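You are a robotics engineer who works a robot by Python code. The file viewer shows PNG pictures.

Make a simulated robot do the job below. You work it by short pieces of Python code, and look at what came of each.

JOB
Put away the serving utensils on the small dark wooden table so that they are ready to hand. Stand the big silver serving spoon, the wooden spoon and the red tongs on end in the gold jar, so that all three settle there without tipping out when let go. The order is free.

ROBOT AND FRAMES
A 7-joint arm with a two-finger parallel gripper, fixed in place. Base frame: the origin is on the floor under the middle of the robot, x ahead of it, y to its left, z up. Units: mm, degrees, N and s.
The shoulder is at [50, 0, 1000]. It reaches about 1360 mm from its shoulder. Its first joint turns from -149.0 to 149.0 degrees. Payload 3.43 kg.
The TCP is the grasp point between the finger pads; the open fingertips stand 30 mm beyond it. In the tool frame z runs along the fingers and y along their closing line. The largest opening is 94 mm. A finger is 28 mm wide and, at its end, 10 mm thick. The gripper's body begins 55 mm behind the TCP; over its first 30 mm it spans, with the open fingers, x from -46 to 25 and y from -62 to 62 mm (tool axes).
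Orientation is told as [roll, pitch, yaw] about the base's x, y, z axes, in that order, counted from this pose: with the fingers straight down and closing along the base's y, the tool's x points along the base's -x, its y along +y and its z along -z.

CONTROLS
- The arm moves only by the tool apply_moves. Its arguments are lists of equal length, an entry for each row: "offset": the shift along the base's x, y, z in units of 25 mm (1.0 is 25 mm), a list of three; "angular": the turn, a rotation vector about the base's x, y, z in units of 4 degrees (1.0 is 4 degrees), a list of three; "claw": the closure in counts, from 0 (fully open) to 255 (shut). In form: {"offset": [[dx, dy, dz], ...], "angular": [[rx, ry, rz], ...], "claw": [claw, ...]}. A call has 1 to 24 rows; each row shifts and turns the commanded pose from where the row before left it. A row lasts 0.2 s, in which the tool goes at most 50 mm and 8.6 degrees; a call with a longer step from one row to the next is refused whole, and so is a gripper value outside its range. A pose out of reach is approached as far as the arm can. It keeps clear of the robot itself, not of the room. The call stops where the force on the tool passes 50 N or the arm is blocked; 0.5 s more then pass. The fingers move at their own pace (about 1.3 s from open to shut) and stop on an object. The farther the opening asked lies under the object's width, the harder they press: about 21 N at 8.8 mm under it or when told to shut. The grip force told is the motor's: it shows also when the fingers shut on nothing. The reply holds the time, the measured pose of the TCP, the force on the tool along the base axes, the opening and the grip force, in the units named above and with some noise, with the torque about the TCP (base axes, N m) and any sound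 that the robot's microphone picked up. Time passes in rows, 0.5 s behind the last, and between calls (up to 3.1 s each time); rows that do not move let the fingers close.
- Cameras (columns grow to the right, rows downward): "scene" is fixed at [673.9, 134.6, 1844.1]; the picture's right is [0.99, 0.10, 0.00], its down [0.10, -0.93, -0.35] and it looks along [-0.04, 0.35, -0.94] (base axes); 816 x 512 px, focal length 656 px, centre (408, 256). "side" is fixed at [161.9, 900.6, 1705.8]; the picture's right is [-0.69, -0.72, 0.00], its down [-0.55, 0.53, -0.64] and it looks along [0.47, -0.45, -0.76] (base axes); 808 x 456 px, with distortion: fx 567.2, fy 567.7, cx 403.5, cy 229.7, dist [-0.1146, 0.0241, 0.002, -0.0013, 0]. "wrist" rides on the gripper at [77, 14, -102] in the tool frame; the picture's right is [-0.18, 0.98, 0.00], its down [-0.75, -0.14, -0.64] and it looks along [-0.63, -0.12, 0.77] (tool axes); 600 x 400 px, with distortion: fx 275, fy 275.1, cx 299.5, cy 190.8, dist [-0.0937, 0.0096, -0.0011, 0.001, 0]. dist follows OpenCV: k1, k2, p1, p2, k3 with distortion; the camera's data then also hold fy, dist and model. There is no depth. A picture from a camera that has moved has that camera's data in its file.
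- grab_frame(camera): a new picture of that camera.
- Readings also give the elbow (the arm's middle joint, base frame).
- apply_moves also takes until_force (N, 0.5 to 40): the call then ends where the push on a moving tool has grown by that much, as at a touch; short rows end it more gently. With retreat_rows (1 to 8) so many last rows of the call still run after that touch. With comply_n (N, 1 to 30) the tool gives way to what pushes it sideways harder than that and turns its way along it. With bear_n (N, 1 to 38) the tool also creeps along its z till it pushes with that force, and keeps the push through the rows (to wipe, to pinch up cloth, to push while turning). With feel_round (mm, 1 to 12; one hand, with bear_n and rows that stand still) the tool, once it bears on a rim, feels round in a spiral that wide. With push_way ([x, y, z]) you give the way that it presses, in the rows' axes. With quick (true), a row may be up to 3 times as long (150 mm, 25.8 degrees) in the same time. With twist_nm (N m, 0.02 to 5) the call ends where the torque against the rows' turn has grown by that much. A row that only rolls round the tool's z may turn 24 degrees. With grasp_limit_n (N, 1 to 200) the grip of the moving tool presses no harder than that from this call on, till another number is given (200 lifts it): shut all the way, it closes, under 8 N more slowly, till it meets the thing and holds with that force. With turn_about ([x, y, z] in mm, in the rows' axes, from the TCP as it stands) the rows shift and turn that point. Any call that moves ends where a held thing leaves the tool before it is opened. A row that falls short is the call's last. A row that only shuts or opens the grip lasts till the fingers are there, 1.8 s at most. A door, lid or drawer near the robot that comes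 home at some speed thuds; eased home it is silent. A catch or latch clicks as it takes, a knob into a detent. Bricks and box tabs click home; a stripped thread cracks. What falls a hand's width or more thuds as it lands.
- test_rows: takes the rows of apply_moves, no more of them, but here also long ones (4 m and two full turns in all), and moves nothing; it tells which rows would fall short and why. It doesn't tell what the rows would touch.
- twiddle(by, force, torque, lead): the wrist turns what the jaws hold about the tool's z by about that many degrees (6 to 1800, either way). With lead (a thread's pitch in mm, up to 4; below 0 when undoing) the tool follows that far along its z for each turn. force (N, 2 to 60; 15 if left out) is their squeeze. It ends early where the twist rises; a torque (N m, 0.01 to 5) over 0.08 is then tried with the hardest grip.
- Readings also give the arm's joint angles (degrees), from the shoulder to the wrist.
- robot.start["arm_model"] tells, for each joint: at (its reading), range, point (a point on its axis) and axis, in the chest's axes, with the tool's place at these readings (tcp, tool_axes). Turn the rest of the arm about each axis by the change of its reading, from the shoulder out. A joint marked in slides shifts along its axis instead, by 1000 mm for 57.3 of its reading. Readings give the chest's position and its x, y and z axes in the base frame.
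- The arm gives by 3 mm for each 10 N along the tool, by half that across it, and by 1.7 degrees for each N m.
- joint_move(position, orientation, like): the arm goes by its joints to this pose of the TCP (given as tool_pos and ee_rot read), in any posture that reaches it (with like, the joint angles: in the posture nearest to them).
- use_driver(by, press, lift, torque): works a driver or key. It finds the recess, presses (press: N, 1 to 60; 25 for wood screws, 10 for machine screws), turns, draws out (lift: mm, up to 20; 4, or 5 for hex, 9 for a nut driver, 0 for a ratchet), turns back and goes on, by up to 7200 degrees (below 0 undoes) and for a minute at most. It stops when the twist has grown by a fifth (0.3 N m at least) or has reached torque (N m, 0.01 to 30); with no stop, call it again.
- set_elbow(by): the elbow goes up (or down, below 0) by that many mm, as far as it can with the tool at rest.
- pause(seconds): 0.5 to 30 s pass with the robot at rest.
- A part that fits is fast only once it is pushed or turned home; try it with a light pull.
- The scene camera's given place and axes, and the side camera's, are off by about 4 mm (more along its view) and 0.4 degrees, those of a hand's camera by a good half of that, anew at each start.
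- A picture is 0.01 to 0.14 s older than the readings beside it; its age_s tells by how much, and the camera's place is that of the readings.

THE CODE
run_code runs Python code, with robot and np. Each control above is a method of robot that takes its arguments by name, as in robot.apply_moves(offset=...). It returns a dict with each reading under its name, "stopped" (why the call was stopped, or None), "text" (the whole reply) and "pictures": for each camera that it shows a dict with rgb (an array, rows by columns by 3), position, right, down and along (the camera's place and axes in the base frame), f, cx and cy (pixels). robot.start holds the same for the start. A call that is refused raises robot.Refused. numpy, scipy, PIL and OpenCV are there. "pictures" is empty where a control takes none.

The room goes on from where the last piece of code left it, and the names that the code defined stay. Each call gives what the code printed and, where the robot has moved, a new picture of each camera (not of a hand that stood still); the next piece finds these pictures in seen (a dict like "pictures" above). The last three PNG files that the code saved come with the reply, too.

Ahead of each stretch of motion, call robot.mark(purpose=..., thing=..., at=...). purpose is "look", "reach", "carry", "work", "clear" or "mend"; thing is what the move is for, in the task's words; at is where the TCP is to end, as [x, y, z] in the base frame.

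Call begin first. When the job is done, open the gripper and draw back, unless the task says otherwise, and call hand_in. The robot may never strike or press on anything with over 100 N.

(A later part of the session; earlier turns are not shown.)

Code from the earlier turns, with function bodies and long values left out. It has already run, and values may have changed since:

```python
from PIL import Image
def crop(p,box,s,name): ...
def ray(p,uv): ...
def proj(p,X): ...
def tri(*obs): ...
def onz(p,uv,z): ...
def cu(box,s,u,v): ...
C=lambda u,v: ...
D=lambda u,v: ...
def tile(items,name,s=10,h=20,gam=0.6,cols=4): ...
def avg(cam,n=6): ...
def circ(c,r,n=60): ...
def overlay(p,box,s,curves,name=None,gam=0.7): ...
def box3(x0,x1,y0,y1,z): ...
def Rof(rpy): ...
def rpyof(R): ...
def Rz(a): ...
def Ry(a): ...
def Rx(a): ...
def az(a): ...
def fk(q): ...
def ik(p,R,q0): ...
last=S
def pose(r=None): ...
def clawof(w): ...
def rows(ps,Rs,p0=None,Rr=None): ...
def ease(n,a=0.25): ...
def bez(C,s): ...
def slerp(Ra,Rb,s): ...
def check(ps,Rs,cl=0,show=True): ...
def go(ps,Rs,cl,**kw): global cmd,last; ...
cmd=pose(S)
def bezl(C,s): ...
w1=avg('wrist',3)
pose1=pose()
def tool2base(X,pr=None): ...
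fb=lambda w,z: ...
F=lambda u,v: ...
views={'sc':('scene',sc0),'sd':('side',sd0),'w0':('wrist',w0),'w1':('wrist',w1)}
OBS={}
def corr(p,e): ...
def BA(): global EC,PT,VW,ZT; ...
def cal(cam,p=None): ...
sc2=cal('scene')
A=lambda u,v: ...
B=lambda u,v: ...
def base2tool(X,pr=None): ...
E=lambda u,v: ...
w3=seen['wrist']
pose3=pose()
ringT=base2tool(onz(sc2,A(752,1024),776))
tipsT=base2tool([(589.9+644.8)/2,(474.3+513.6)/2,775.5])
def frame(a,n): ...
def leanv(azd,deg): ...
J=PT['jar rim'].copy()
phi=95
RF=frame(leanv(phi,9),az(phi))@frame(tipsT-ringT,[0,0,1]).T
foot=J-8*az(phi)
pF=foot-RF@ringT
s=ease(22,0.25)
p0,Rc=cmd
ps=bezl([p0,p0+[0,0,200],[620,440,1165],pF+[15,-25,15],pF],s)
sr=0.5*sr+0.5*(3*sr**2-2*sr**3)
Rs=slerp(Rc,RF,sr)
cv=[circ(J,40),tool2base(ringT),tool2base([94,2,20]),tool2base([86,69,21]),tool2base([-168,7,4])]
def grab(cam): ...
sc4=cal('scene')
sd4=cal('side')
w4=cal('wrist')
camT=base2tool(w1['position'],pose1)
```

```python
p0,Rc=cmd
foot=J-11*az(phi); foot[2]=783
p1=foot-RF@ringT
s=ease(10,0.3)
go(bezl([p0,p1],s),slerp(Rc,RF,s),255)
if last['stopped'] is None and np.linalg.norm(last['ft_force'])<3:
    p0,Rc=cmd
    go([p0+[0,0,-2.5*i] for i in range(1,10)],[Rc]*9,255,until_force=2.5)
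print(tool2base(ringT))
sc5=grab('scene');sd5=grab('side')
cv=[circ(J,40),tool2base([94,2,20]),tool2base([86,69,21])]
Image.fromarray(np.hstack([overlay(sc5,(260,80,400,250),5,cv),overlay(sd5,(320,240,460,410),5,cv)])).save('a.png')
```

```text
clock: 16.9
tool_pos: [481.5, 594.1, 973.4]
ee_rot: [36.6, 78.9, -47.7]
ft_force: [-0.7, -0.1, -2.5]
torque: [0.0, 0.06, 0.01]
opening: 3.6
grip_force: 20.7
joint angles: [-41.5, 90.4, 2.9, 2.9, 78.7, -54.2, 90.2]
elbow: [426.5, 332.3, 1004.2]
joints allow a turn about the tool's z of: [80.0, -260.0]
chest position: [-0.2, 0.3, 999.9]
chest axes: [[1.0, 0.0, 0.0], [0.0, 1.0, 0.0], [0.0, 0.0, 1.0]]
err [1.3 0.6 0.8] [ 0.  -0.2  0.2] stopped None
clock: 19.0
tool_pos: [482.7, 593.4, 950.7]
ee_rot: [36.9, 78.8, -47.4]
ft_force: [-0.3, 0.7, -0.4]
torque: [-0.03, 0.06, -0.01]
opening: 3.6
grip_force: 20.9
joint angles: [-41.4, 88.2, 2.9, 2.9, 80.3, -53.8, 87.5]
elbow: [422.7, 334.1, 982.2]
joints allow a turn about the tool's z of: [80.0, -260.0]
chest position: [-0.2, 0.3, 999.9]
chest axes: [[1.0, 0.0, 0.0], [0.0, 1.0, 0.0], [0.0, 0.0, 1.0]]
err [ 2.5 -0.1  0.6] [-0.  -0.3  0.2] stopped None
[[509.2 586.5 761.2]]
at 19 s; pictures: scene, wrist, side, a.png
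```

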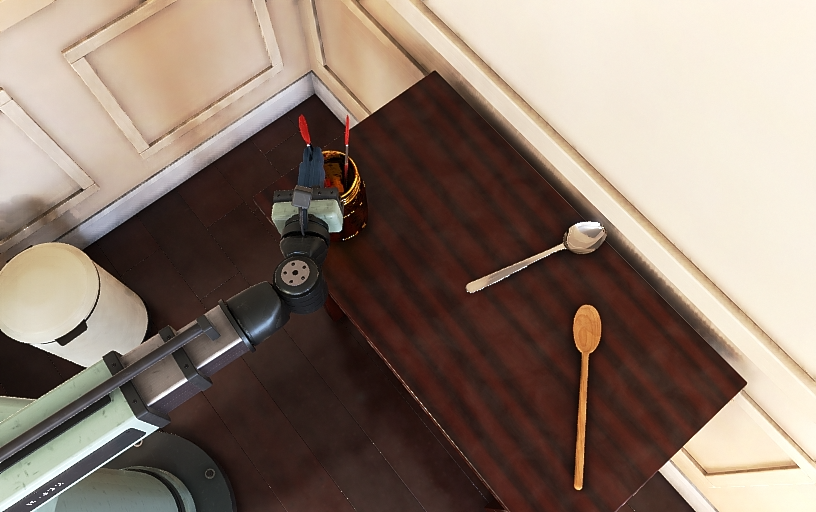

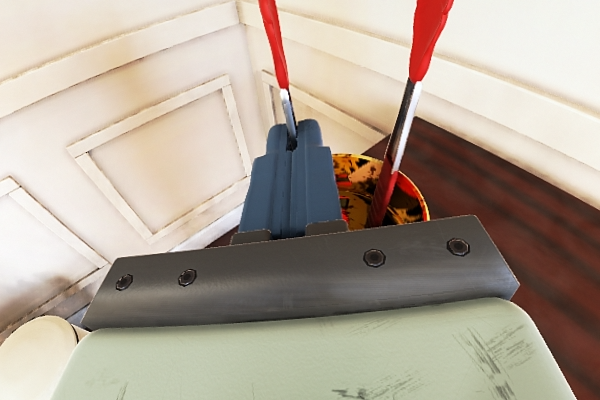

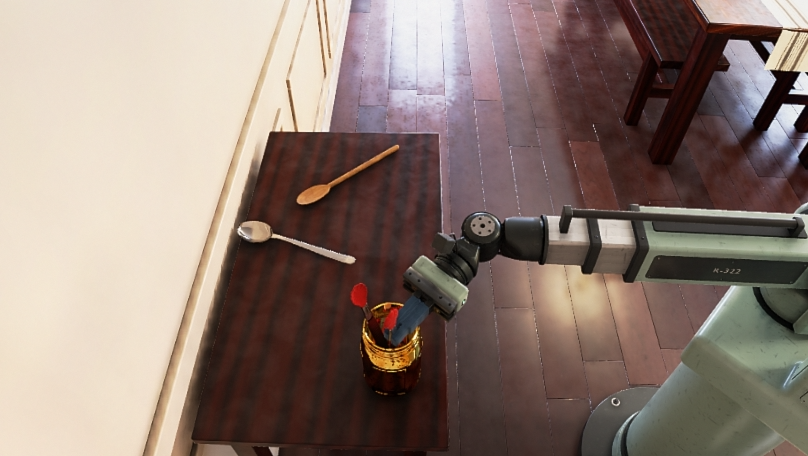

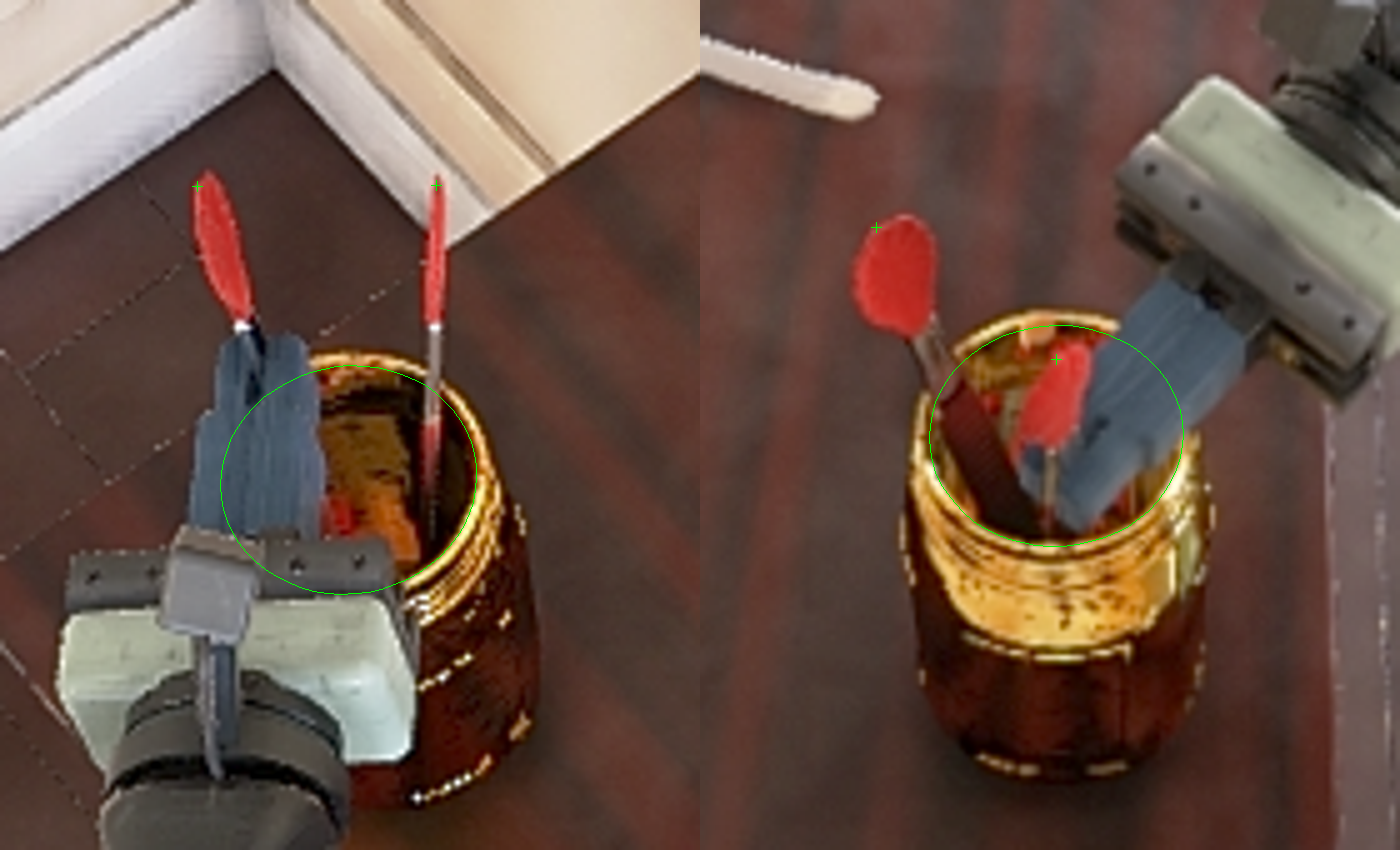

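```python
w5=seen['wrist']; pose5=pose(); sc5r=seen['scene']; sd5r=seen['side']
p0,Rc=cmd
p1=p0-Rc[:,2]*85+[0,0,6]
s=ease(5,0.4)
robot.mark(purpose='clear',thing='red tongs',at=p1.tolist())
ps=np.vstack([p0,p0,bezl([p0,p1],s)])
go(ps,[Rc]*len(ps),clawof(20))
sc6=grab('scene');sd6=grab('side');w6=grab('wrist')
cv=[circ(J,40)]
Image.fromarray(np.hstack([overlay(sc6,(260,80,400,250),5,cv),overlay(sd6,(320,240,460,410),5,cv)])).save('a.png')
overlay(w6,(150,0,500,260),3,[circ(J,40),circ(J,44.5)],'b.png')
```

```text
clock: 21.2
tool_pos: [490.1, 510.4, 970.5]
ee_rot: [36.8, 78.9, -47.7]
ft_force: [-0.4, 0.0, 0.6]
torque: [0.0, 0.0, -0.03]
opening: 20.5
grip_force: 0.0
joint angles: [-34.5, 90.1, 1.6, 1.6, 79.8, -60.9, 88.4]
elbow: [424.1, 258.5, 1000.3]
joints allow a turn about the tool's z of: [80.0, -260.0]
chest position: [-0.2, 0.3, 999.9]
chest axes: [[1.0, 0.0, 0.0], [0.0, 1.0, 0.0], [0.0, 0.0, 1.0]]
err [-0.2  0.6  0.6] [ 0.1  0.1 -0.2] stopped None
at 21 s; pictures: scene, wrist, side, a.png, b.png
```

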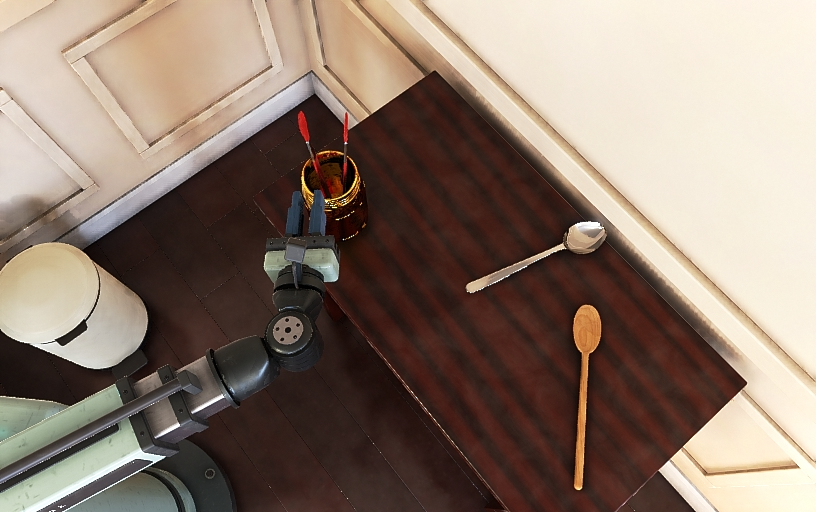

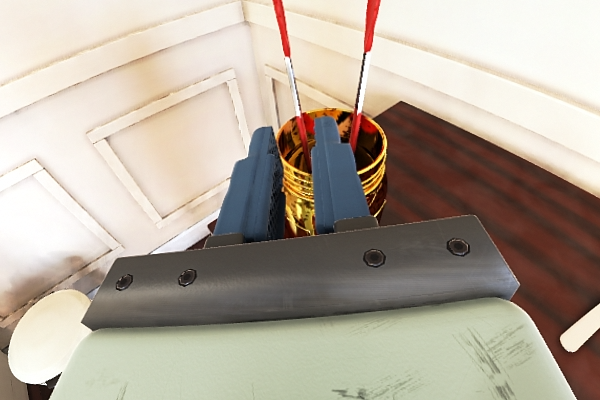

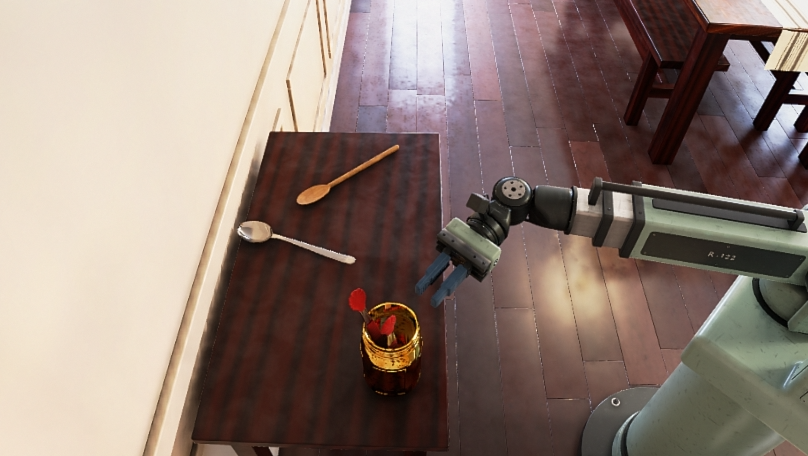

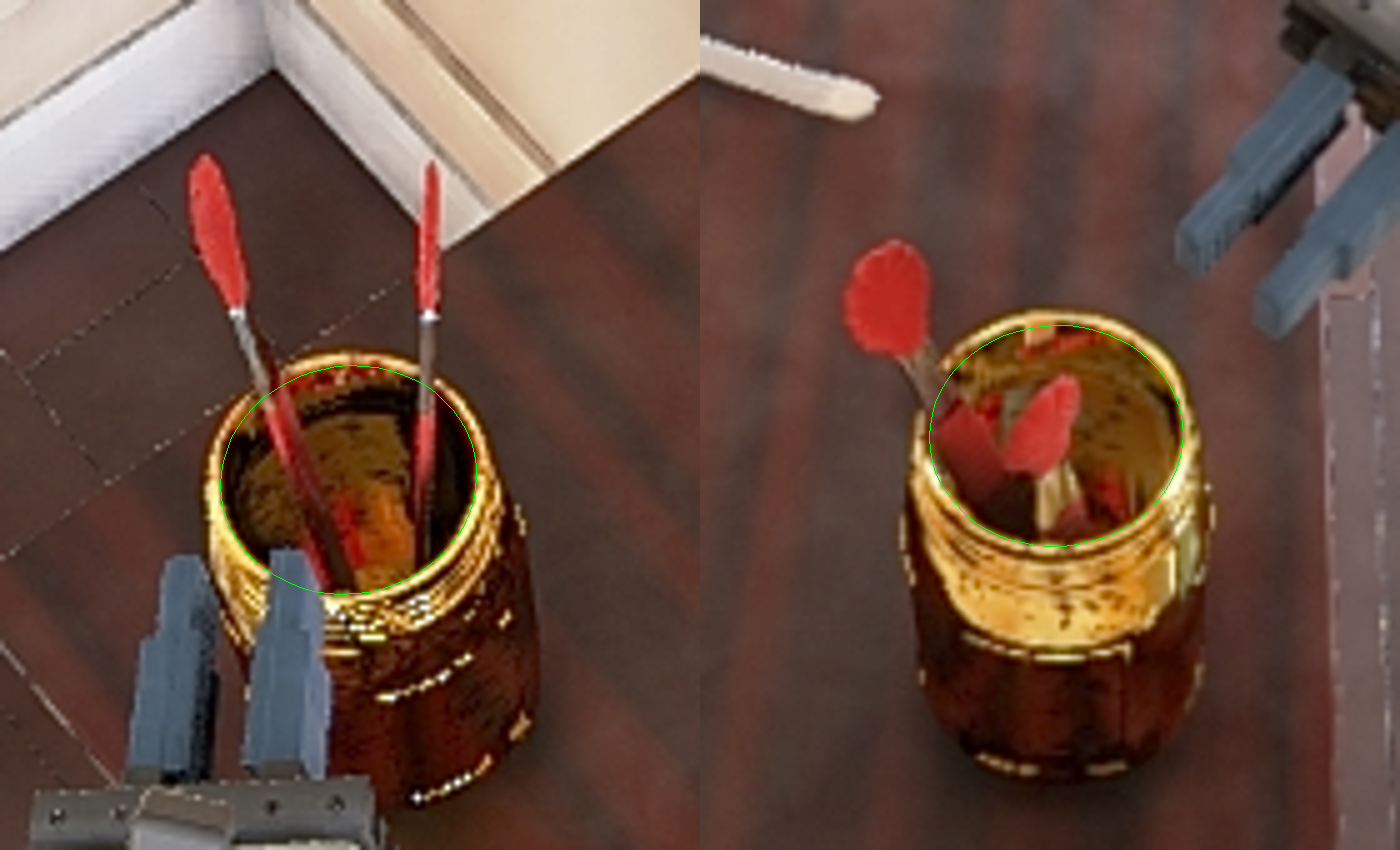

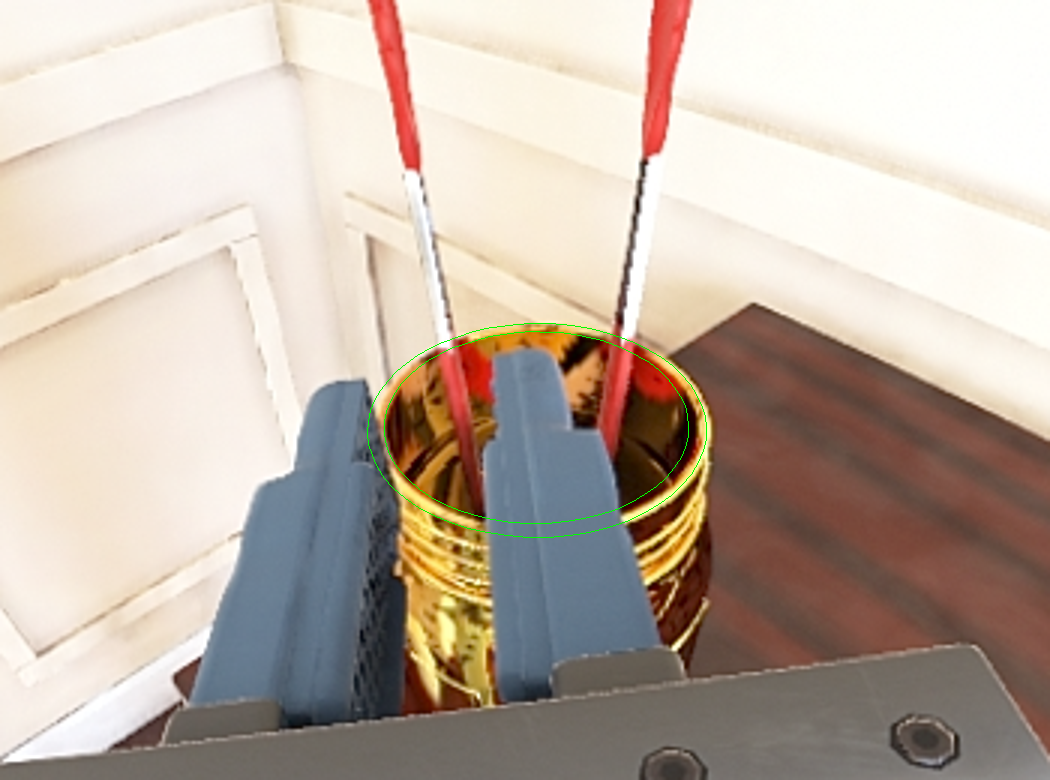

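```python
views['w3']=('wrist',w3); views['w6']=('wrist',seen['wrist'])
G=lambda u,v:cu((150,0),3,u,v)
A=lambda u,v:cu((260,80),5,u,v)
B=lambda u,v:cu((320,240),5,u-700,v)
OBS['table2'].append(('w6',G(752,302),.6))
OBS['silver end'].append(('w3',cu((0,0),2,1022,232),3))
OBS['jL tip']=[('sc',A(205,153),.7),('sd',B(1066,376),1.2)]
OBS['jR tip']=[('sc',A(432,162),.7),('sd',B(890,241),1.2)]
OBS['jL1']=[('sc',A(237,312),.7),('w6',G(412,171),.8),('sd',B(1064,465),1.5)]
OBS['jR1']=[('sc',A(429,312),.7),('w6',G(654,155),.8),('sd',B(924,340),1.5)]
OBS['jL2']=[('sc',A(268,400),.8),('w6',G(446,348),.8)]
OBS['jR2']=[('sc',A(425,411),.8),('w6',G(627,340),.8)]
BA()
for k in 'LR':
    d=PT['j'+k+'1']-PT['j'+k+'2']; print(d/np.linalg.norm(d)*100)
```

```text
[[-0.29, 1.01, 1.65, -0.11, 0.14, 0.18], [-2.02, -0.86, 0.42, -0.15, 0.24, -0.11], [0.76, 0.65, 0.89, -0.05, 0.06, -0.12]] 
table 759.7158266225355 1.590818945153095 cost 20.330781310566472
silver end [739.4 482.2 766.6]
silver neck [903.8 573.9 780.4]
silver tip [977.8 615.6 771.9]
wood end [933.9 175.9 768.4]
wood neck [942.4 390.5 772. ]
wood tip [946.5 474.1 775.7]
tong tipL [626.3 383.1 776.5]
tong tipR [674.8 429.5 774.4]
tong L1 [667.3 345.2 781.2]
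tong R1 [709.2 384.7 780.9]
tong L2 [700.3 316.2 786.5]
tong R2 [735.  349.1 785.3]
tong pivot [826.8 215.9 792.2]
jar rim [505.3 597.  924.5]
table1 [1211.4  370.   759.7]
table2 [648.9 930.7 759.7]
table3 [341.2 621.5 759.7]
jL tip [ 471.   634.5 1042.8]
jR tip [ 535.5  638.1 1042.7]
jL1 [473.7 621.9 979.4]
jR1 [531.6 626.  980.4]
jL2 [478.8 617.2 932.3]
jR2 [528.1 616.7 934.8]
[-10.7   9.7  99. ]
[ 7.4 20.1 97.7]
at 21 s; pictures: none, as the robot has not moved
```

```python
J=PT['jar rim'].copy()
uW=(PT['wood neck']-PT['wood end'])*[1,1,0]; uW/=np.linalg.norm(uW); aW=np.degrees(np.arctan2(uW[1],uW[0]))
gW=PT['wood end']+uW*193; gW[2]=793; RW=Rof([0,0,aW-180]); print(gW,aW)
p0,Rc=cmd; p1=gW+[0,0,50]
s=ease(16,0.25)
ps=bezl([p0,p0+[150,-80,10],p1+[-10,0,120],p1],s); Rs=slerp(Rc,RW,s/0.97)
check(ps,Rs,show=False)
robot.mark(purpose='reach',thing='wooden spoon',at=gW.tolist())
go(ps,Rs,[clawof(20+16*x) for x in np.minimum(1,(np.arange(16)+1)/4)])
w7r=robot.grab_frame(camera='wrist')['pictures']['wrist']; w7=cal('wrist',w7r)
overlay(w7,(150,0,450,260),4,[np.linspace(PT['wood end'],PT['wood neck'],10),PT['wood neck'][None],PT['wood tip'][None]],'a.png')
```

```text
[941.6 368.8 793. ] 87.70975984720518
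max step 43.46613499921812 7.052603698673177
every row is in reach
clock: 24.7
tool_pos: [940.5, 368.3, 842.4]
ee_rot: [0.2, 0.1, -92.5]
ft_force: [0.9, -0.3, -1.1]
torque: [0.0, 0.02, 0.02]
opening: 36.1
grip_force: 0.1
joint angles: [-22.5, 92.5, 13.3, 13.3, 0.1, -92.4, 115.0]
elbow: [846.5, 332.0, 1041.2]
joints allow a turn about the tool's z of: [50.0, -280.0]
chest position: [-0.2, 0.3, 999.9]
chest axes: [[1.0, 0.0, 0.0], [0.0, 1.0, 0.0], [0.0, 0.0, 1.0]]
err [-1.1 -0.5 -0.6] [ 0.1 -0.2 -0.2] stopped None
at 25 s; pictures: scene, wrist, side, a.png
```

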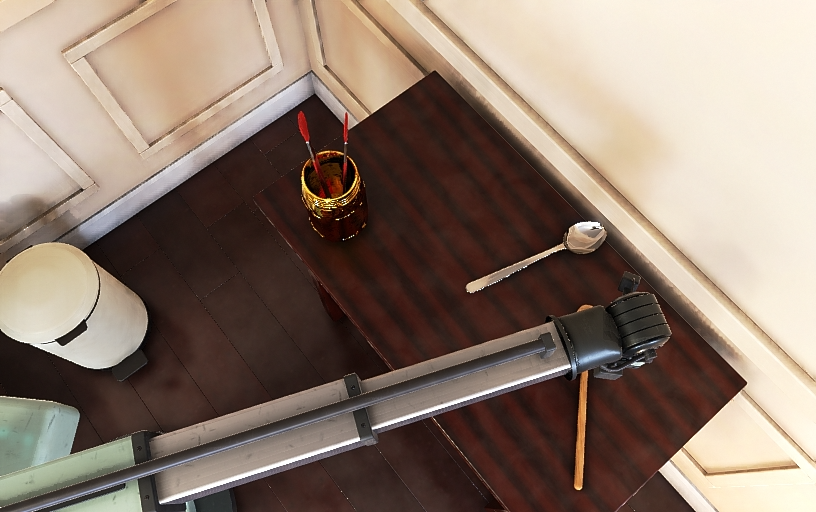

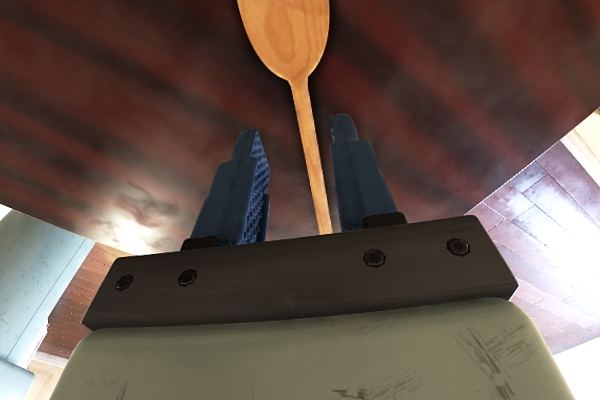

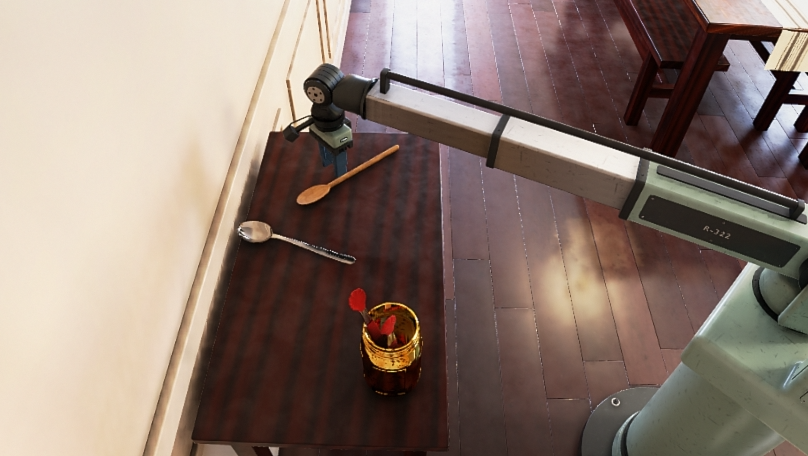

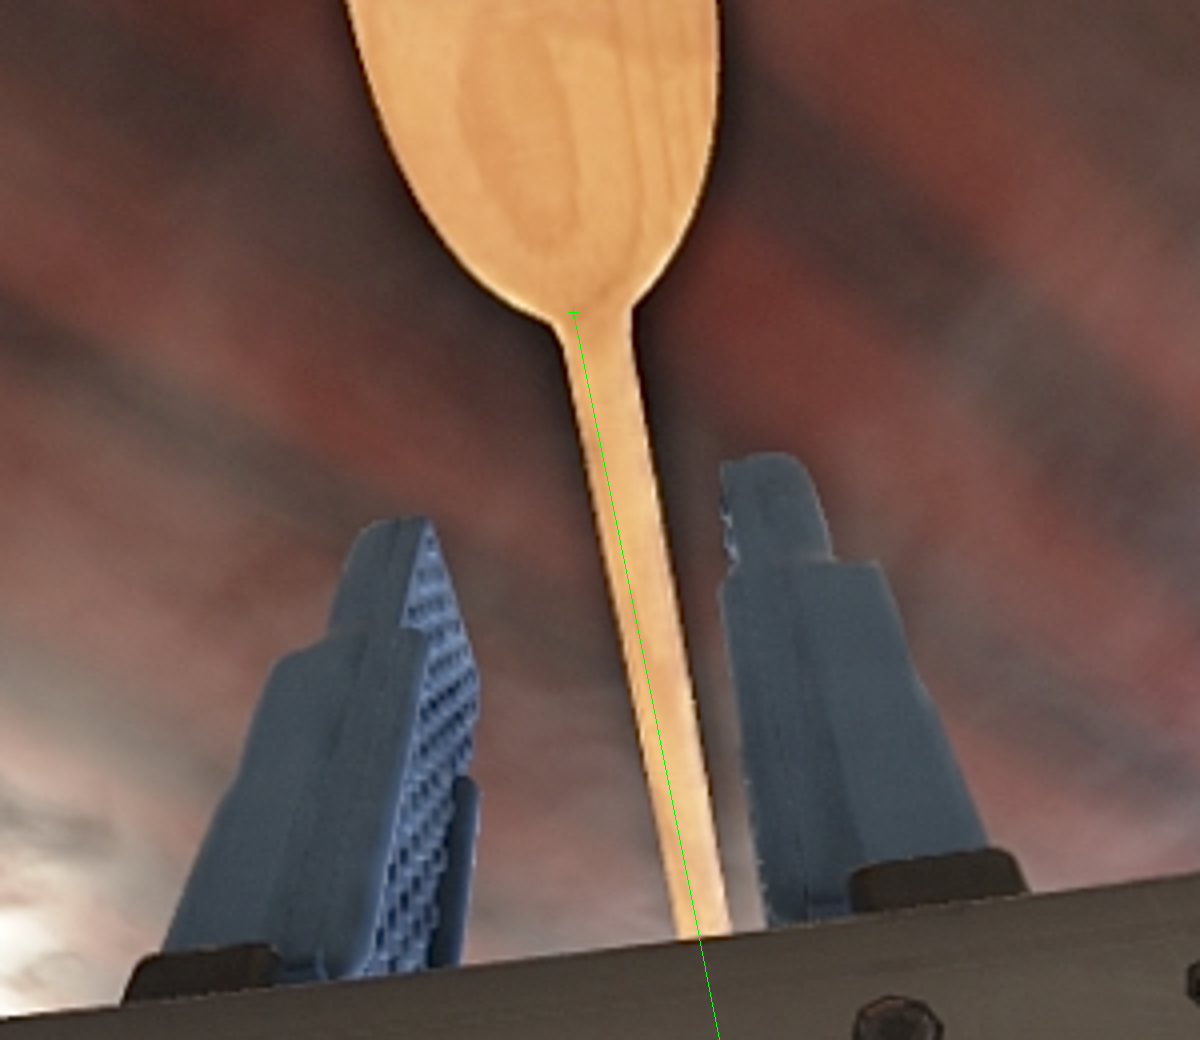

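```python
G=lambda u,v:cu((150,0),4,u,v)
a=onz(w7,G(594,315),772); b=onz(w7,G(705,935),769); print(a,b)
print('dia',np.linalg.norm(onz(w7,G(583,450),771)-onz(w7,G(650,440),771)))
views['w7']=('wrist',w7r); OBS['wood neck'].append(('w7',G(594,315),1.5))
gW=np.array([943.6,368.5,792.0]); RW=Rof([0,0,-92.8])
p0,Rc=cmd
s=ease(5,0.4)
ps=np.vstack([bezl([p0,gW+[0,0,20],gW],s),gW,gW]); Rs=list(slerp(Rc,RW,s))+[RW,RW]
robot.mark(purpose='reach',thing='wooden spoon',at=gW.tolist())
go(ps,Rs,[clawof(36)]*6+[255],grasp_limit_n=16)
```

```text
[945.4 389.4 772. ] [938.  241.9 769. ]
dia 11.234722105759513
clock: 27.4
tool_pos: [940.9, 369.7, 792.5]
ee_rot: [0.2, 0.3, -93.0]
ft_force: [-0.6, 0.2, 0.2]
mean force: [-0.07, -0.25, -0.01]
torque: [0.01, -0.04, 0.03]
opening: 9.8
grip_force: 15.5
joint angles: [-22.5, 89.5, 13.3, 13.3, 0.1, -89.2, 115.5]
elbow: [848.2, 328.4, 989.0]
joints allow a turn about the tool's z of: [50.0, -280.0]
chest position: [-0.2, 0.3, 999.9]
chest axes: [[1.0, 0.0, 0.0], [0.0, 1.0, 0.0], [0.0, 0.0, 1.0]]
err [-2.7  1.2  0.5] [ 0.3 -0.2 -0.2] stopped None
at 27 s; pictures: scene, wrist, side
```

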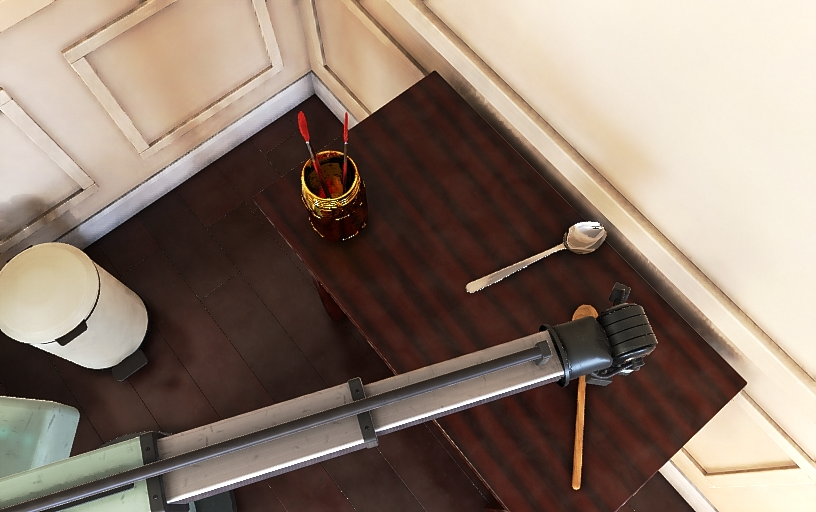

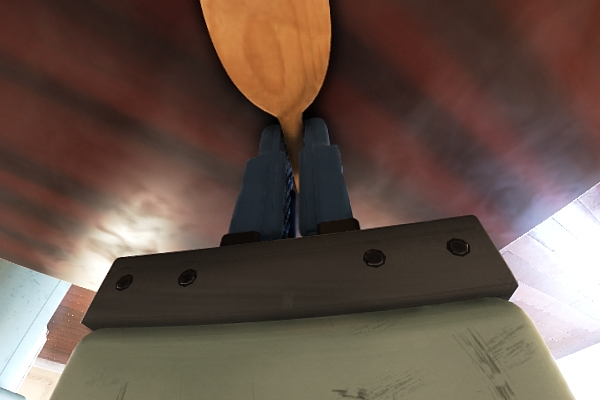

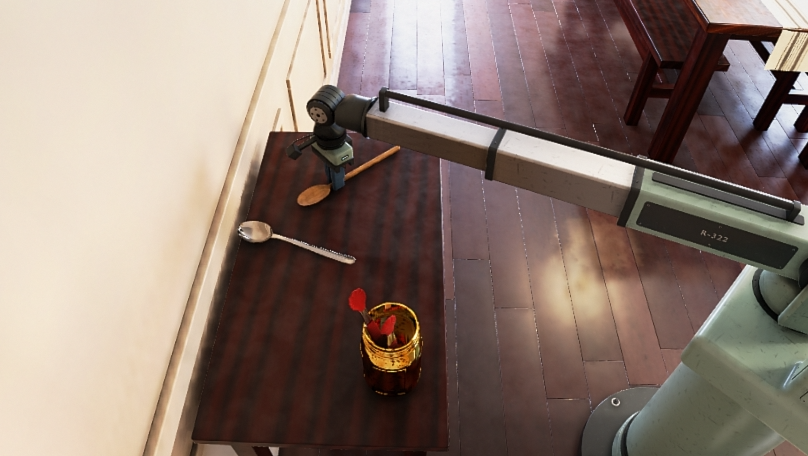

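```python
w8=seen['wrist']; pose8=pose()
endW=base2tool(onz(cal('scene'),(576.3,489.3),767.5)); neckW=np.array([20.,0,21.5]); print(endW)
axW=np.array([-14.5,14.5,162.])
RF=frame(axW,az(98))@frame(neckW-endW,[0,0,1]).T
foot=J+[-14,-18,0]; foot[2]=950
pF=foot-RF@endW; print(pF,rpyof(RF))
s=ease(24,0.22)
p0,Rc=cmd
ps=bezl([p0,p0+[0,0,200],[760,410,1165],pF+[60,-55,20],pF],s)
sr=np.clip((s-0.03)/0.85,0,1); sr=0.5*sr+0.5*(3*sr**2-2*sr**3)
Rs=slerp(Rc,RF,sr)
check(ps,Rs,255,show=False)
ft=np.array([p+R@endW for p,R in zip(ps,Rs)]); dj=np.linalg.norm((ft-J)[:,:2],axis=1)
print(np.c_[ft,dj])
off,ang=rows(ps,Rs)
assert ft[:,2].min()>=767 and ft[dj<110,2].min()>945 and np.linalg.norm(ang,axis=1).max()*4<8.5
robot.mark(purpose='carry',thing='wooden spoon',at=(pF+[-2,-8,-187]).tolist())
go(ps,Rs,255)
sc9=grab('scene');sd9=grab('side')
cv=[circ(J,40),tool2base(endW),tool2base(neckW)]
Image.fromarray(np.hstack([overlay(sc9,(250,0,400,250),4,cv),overlay(sd9,(310,160,460,410),4,cv)])).save('a.png')
```

```text
[-194.     1.1   24. ]
[ 476.8  574.8 1144.9] [ 32.5  82.4 -49.8]
max step 37.337005214973104 6.608134640054293
every row is in reach
[[931.9 176.  771.  599.3]
 [931.6 176.1 781.6 599. ]
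 [930.6 176.8 796.6 597.9]
 [928.  178.8 813.9 594.6]
 [922.  182.9 833.7 587.4]
 [911.4 190.6 853.7 574.5]
 [897.3 201.5 870.2 556.8]
 [879.9 216.1 883.8 534.2]
 [859.6 234.4 894.8 506.9]
 [836.8 256.4 904.  475.3]
 [811.7 281.7 911.8 439.6]
 [784.7 310.  918.9 400.5]
 [755.9 340.4 925.6 358.6]
 [725.8 372.4 932.2 314.7]
 [694.5 405.1 938.7 269.5]
 [662.4 437.7 944.8 223.7]
 [629.8 469.6 950.3 178.1]
 [596.8 500.1 954.7 133.3]
 [564.1 528.9 957.2  89.9]
 [536.7 546.2 957.1  59.7]
 [516.  559.7 955.3  38.8]
 [501.9 570.1 952.9  27.1]
 [493.9 576.7 950.8  23.3]
 [491.3 579.  950.   22.8]]
clock: 32.7
tool_pos: [478.5, 572.9, 1144.1]
ee_rot: [31.5, 82.4, -50.6]
ft_force: [0.4, -0.4, 0.4]
torque: [-0.05, 0.0, -0.03]
opening: 9.7
grip_force: 15.6
joint angles: [-39.6, 105.8, 3.3, 3.3, 73.4, -61.7, 107.8]
elbow: [431.1, 314.6, 1140.0]
joints allow a turn about the tool's z of: [60.0, -280.0]
chest position: [-0.2, 0.3, 999.9]
chest axes: [[1.0, 0.0, 0.0], [0.0, 1.0, 0.0], [0.0, 0.0, 1.0]]
err [ 1.7 -1.9 -0.8] [-0.1  0.1  0.2] stopped None
at 33 s; pictures: scene, wrist, side, a.png
```

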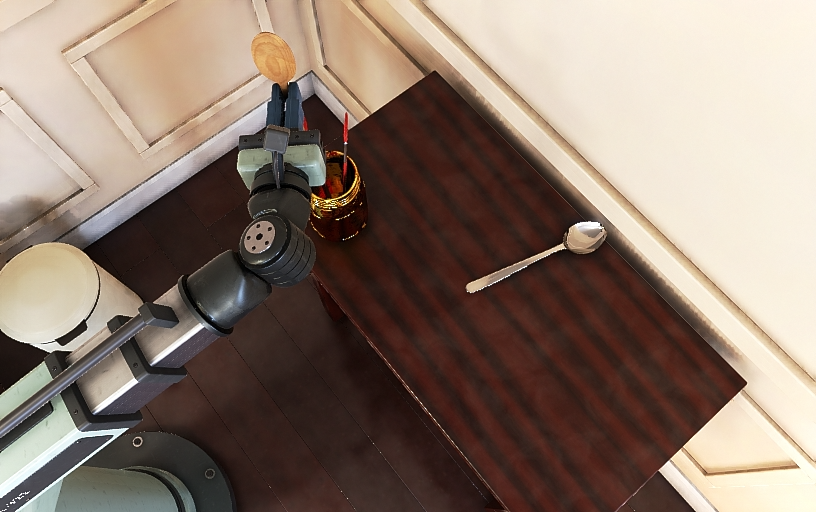

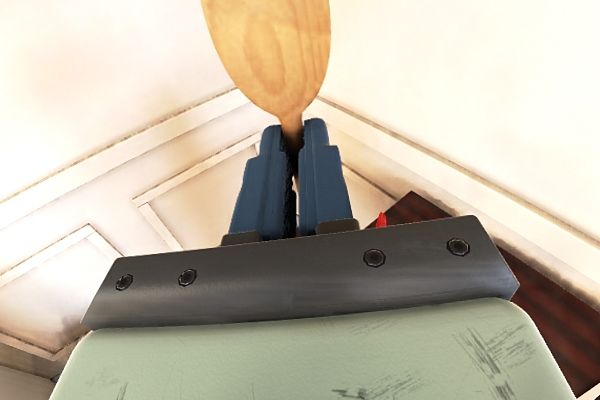

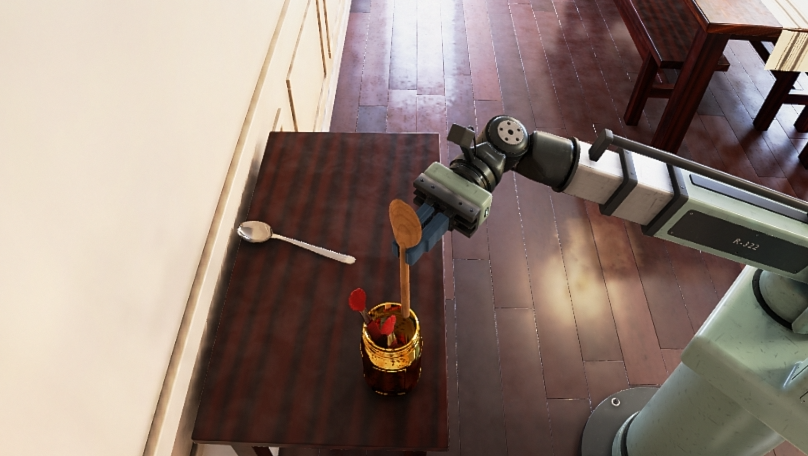

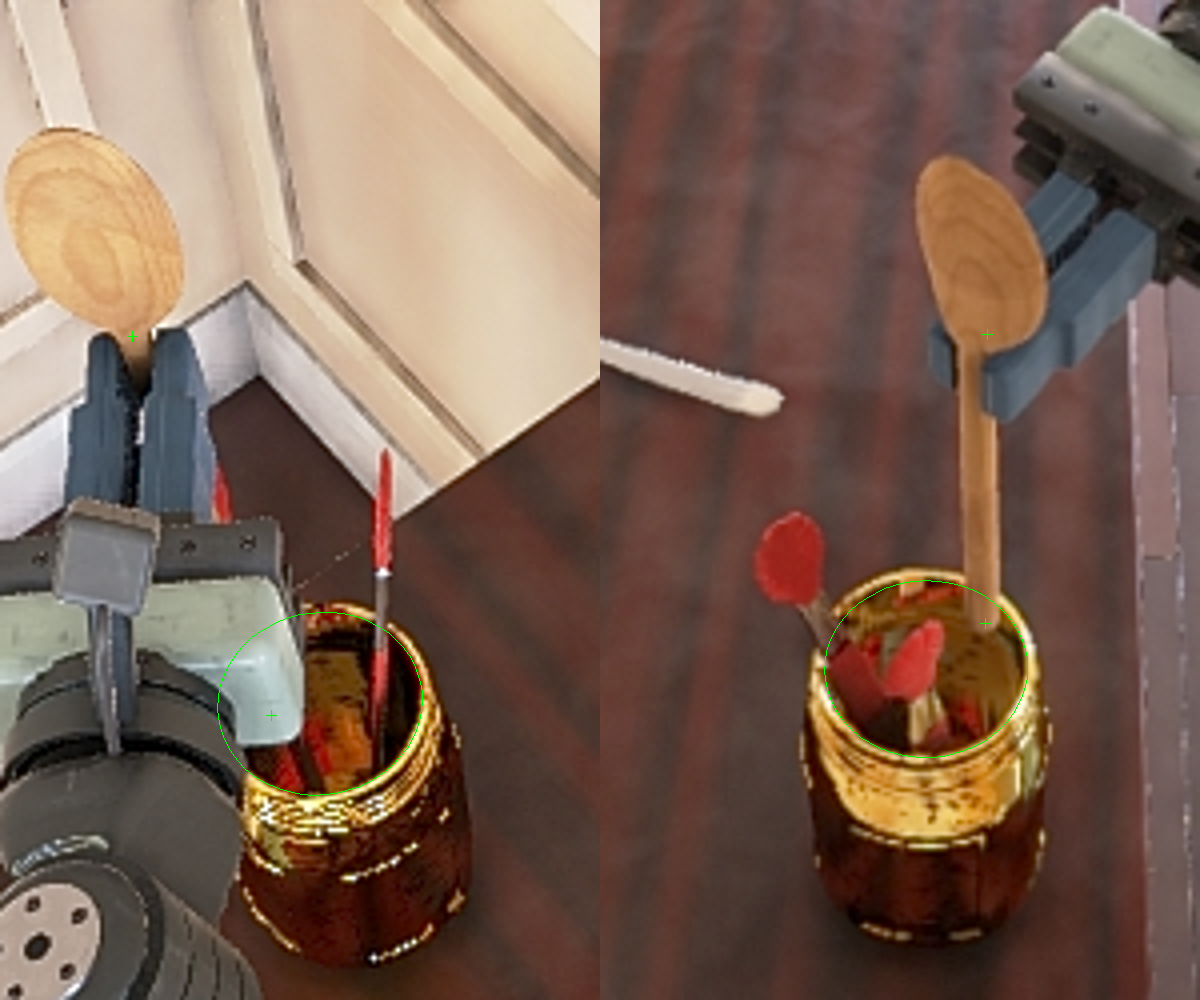

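```python
p0,Rc=cmd
foot=J+[-16,-25,0]; foot[2]=775
p1=foot-RF@endW
s=ease(11,0.3)
go(bezl([p0,p0+[-2,1,-70],p1+[0,0,70],p1],s),slerp(Rc,RF,s),255)
print(tool2base(endW)-[J[0],J[1],0])
if last['stopped'] is None and np.linalg.norm(last['ft_force'])<3:
    p0,Rc=cmd
    go([p0+[0,0,-2.5*i] for i in range(1,8)],[Rc]*7,255,until_force=2.0)
print(tool2base(endW)-[J[0],J[1],0])
sc10=grab('scene');sd10=grab('side');w10=grab('wrist')
cv=[circ(J,40)]
Image.fromarray(np.hstack([overlay(sc10,(260,80,400,250),5,cv),overlay(sd10,(320,240,460,410),5,cv)])).save('a.png')
overlay(w10,(150,0,500,260),3,[circ(J,40),circ(J,44.5)],'b.png')
```

```text
clock: 35.2
tool_pos: [475.0, 570.5, 969.5]
ee_rot: [31.7, 82.3, -50.3]
ft_force: [0.2, 0.3, -0.9]
torque: [-0.01, 0.02, 0.0]
opening: 9.7
grip_force: 15.4
joint angles: [-39.6, 89.2, 2.5, 2.5, 82.8, -58.3, 89.1]
elbow: [426.5, 310.9, 989.3]
joints allow a turn about the tool's z of: [80.0, -260.0]
chest position: [-0.2, 0.3, 999.9]
chest axes: [[1.0, 0.0, 0.0], [0.0, 1.0, 0.0], [0.0, 0.0, 1.0]]
err [ 0.2  2.7 -0.4] [-0.1  0.   0.3] stopped None
[[-15.9 -22.7 774.6]]
clock: 36.7
tool_pos: [475.7, 569.3, 962.0]
ee_rot: [31.7, 82.3, -50.3]
ft_force: [-0.6, 0.6, 1.3]
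torque: [-0.03, 0.01, -0.01]
opening: 9.7
grip_force: 15.8
joint angles: [-39.5, 88.5, 2.5, 2.4, 83.2, -58.2, 88.3]
elbow: [424.7, 309.4, 987.8]
joints allow a turn about the tool's z of: [80.0, -260.0]
chest position: [-0.2, 0.3, 999.9]
chest axes: [[1.0, 0.0, 0.0], [0.0, 1.0, 0.0], [0.0, 0.0, 1.0]]
stopped in row 5: the force on the tool changed by as much as was asked; the commanded pose now lies on the row's line, as far along as the tool got
err [ 0.7 -1.2 10. ] [0. 0. 0.] stopped stopped in row 5: the force on the tool changed by as much as was asked; the commanded pose now lies on the row's line, as far along as the tool got
[[-15.2 -23.9 767.1]]
at 37 s; pictures: scene, wrist, side, a.png, b.png
```

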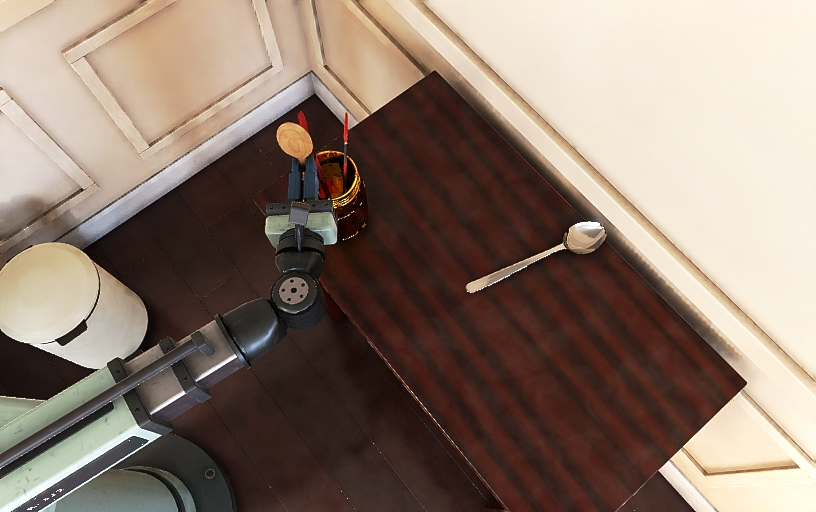

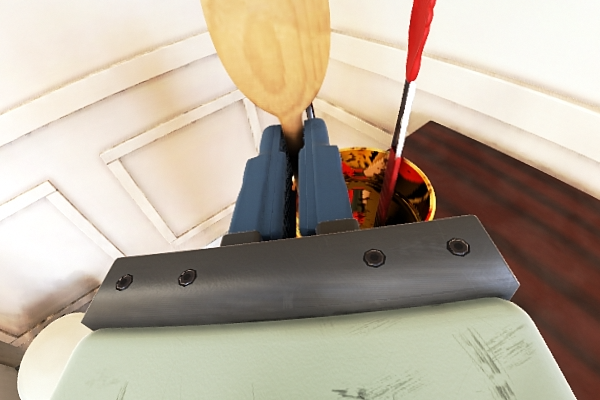

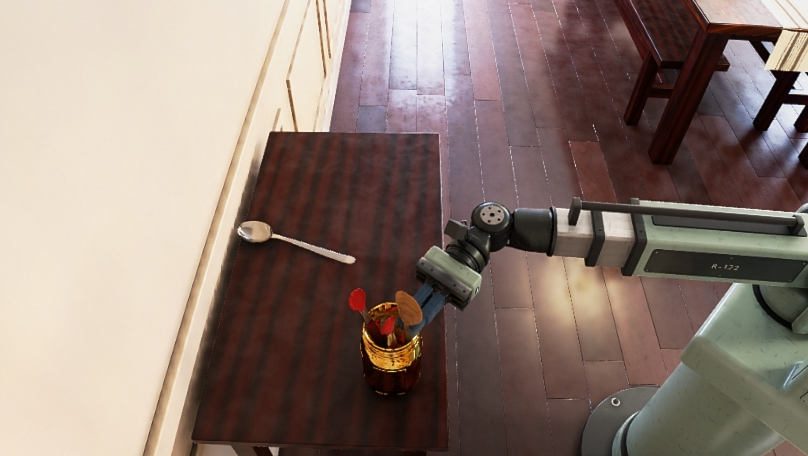

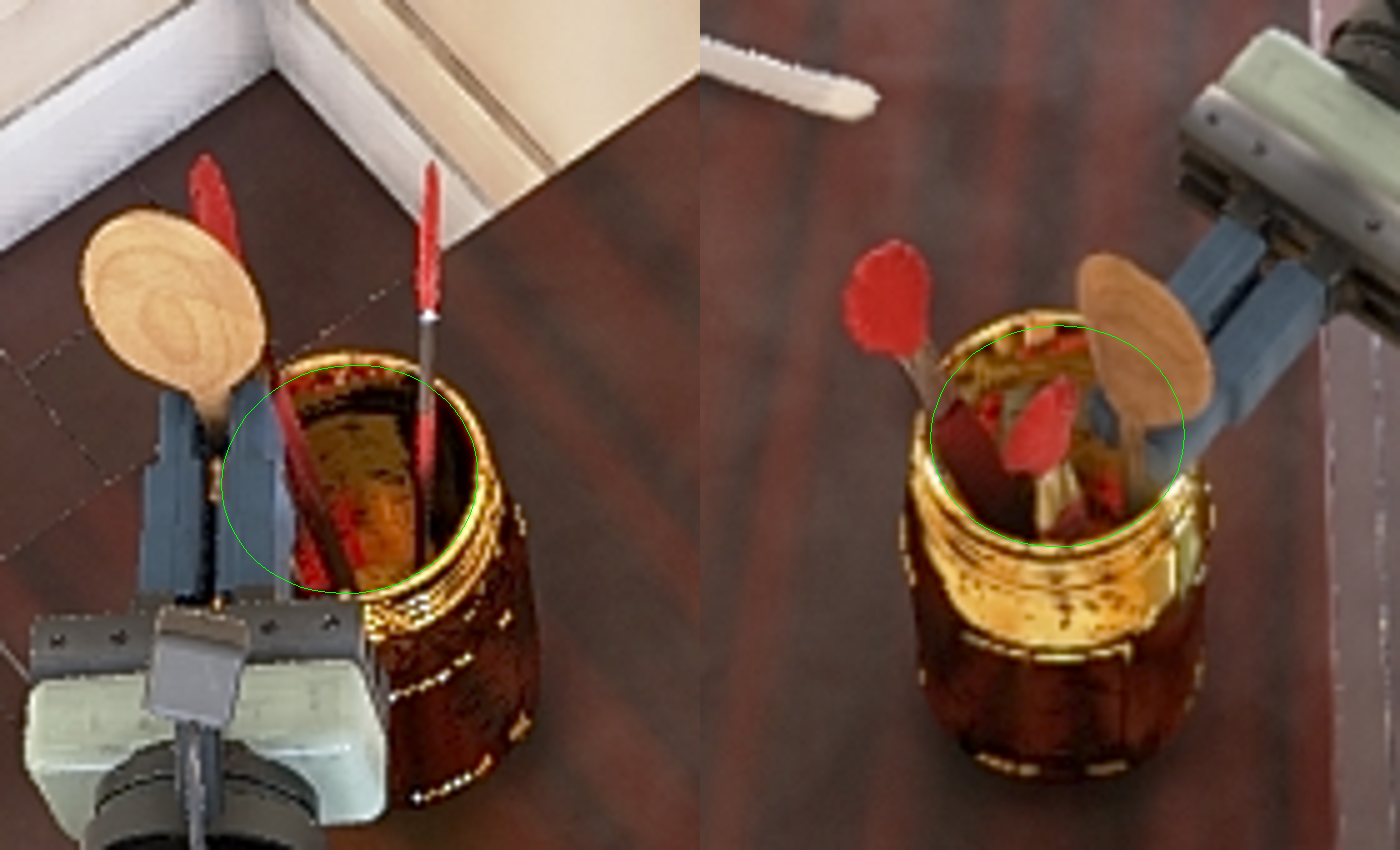

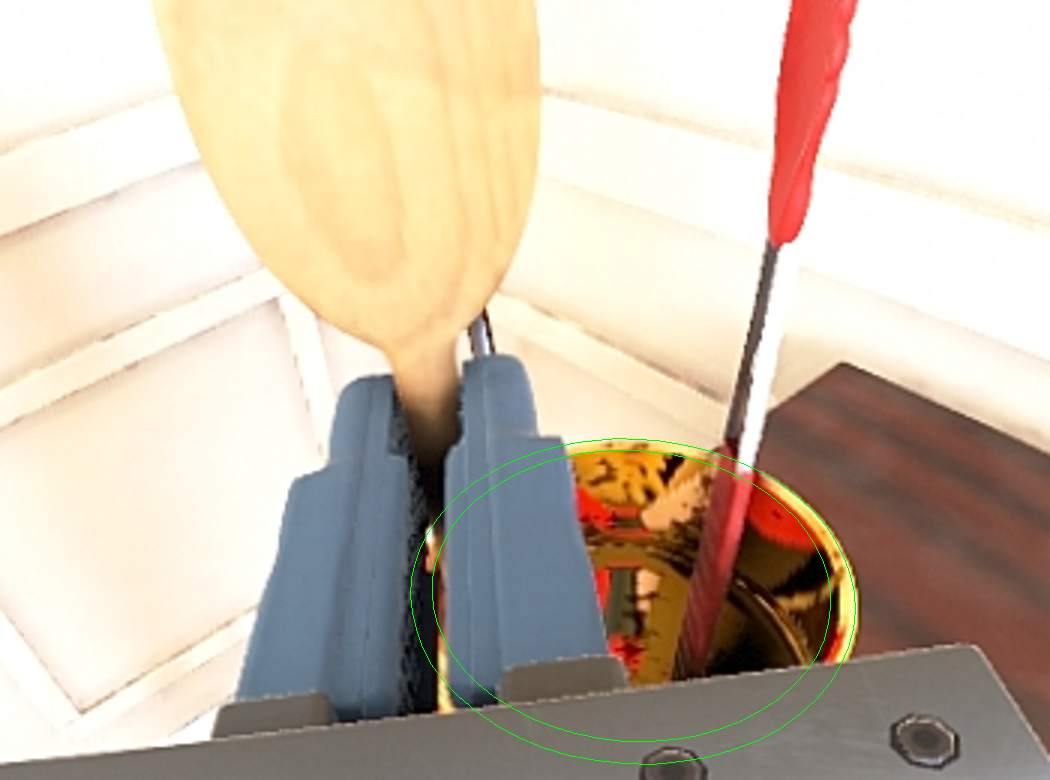

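```python
p0,Rc=cmd
p1=p0-Rc[:,2]*65+[6,0,2]
s=ease(4,0.45)
robot.mark(purpose='clear',thing='wooden spoon',at=p1.tolist())
ps=np.vstack([p0,p0,bezl([p0,p0-Rc[:,2]*35,p1],s)])
go(ps,[Rc]*len(ps),clawof(28))
sc11=grab('scene');sd11=grab('side');w11=grab('wrist')
Image.fromarray(np.hstack([overlay(sc11,(260,80,400,250),5,cv),overlay(sd11,(320,240,460,410),5,cv)])).save('a.png')
overlay(w11,(150,0,500,260),3,[circ(J,40),circ(J,44.5)],'b.png')
```

```text
clock: 38.8
tool_pos: [489.0, 504.1, 972.9]
ee_rot: [31.8, 82.3, -50.9]
ft_force: [0.9, -0.4, 0.5]
torque: [0.0, 0.0, -0.01]
opening: 27.8
grip_force: 0.0
joint angles: [-33.6, 89.5, 1.6, 1.6, 83.0, -63.8, 88.6]
elbow: [431.7, 253.6, 993.5]
joints allow a turn about the tool's z of: [80.0, -260.0]
chest position: [-0.2, 0.3, 999.9]
chest axes: [[1.0, 0.0, 0.0], [0.0, 1.0, 0.0], [0.0, 0.0, 1.0]]
err [-1.4 -1.2  1.5] [ 0.  -0.  -0.7] stopped None
at 39 s; pictures: scene, wrist, side, a.png, b.png
```

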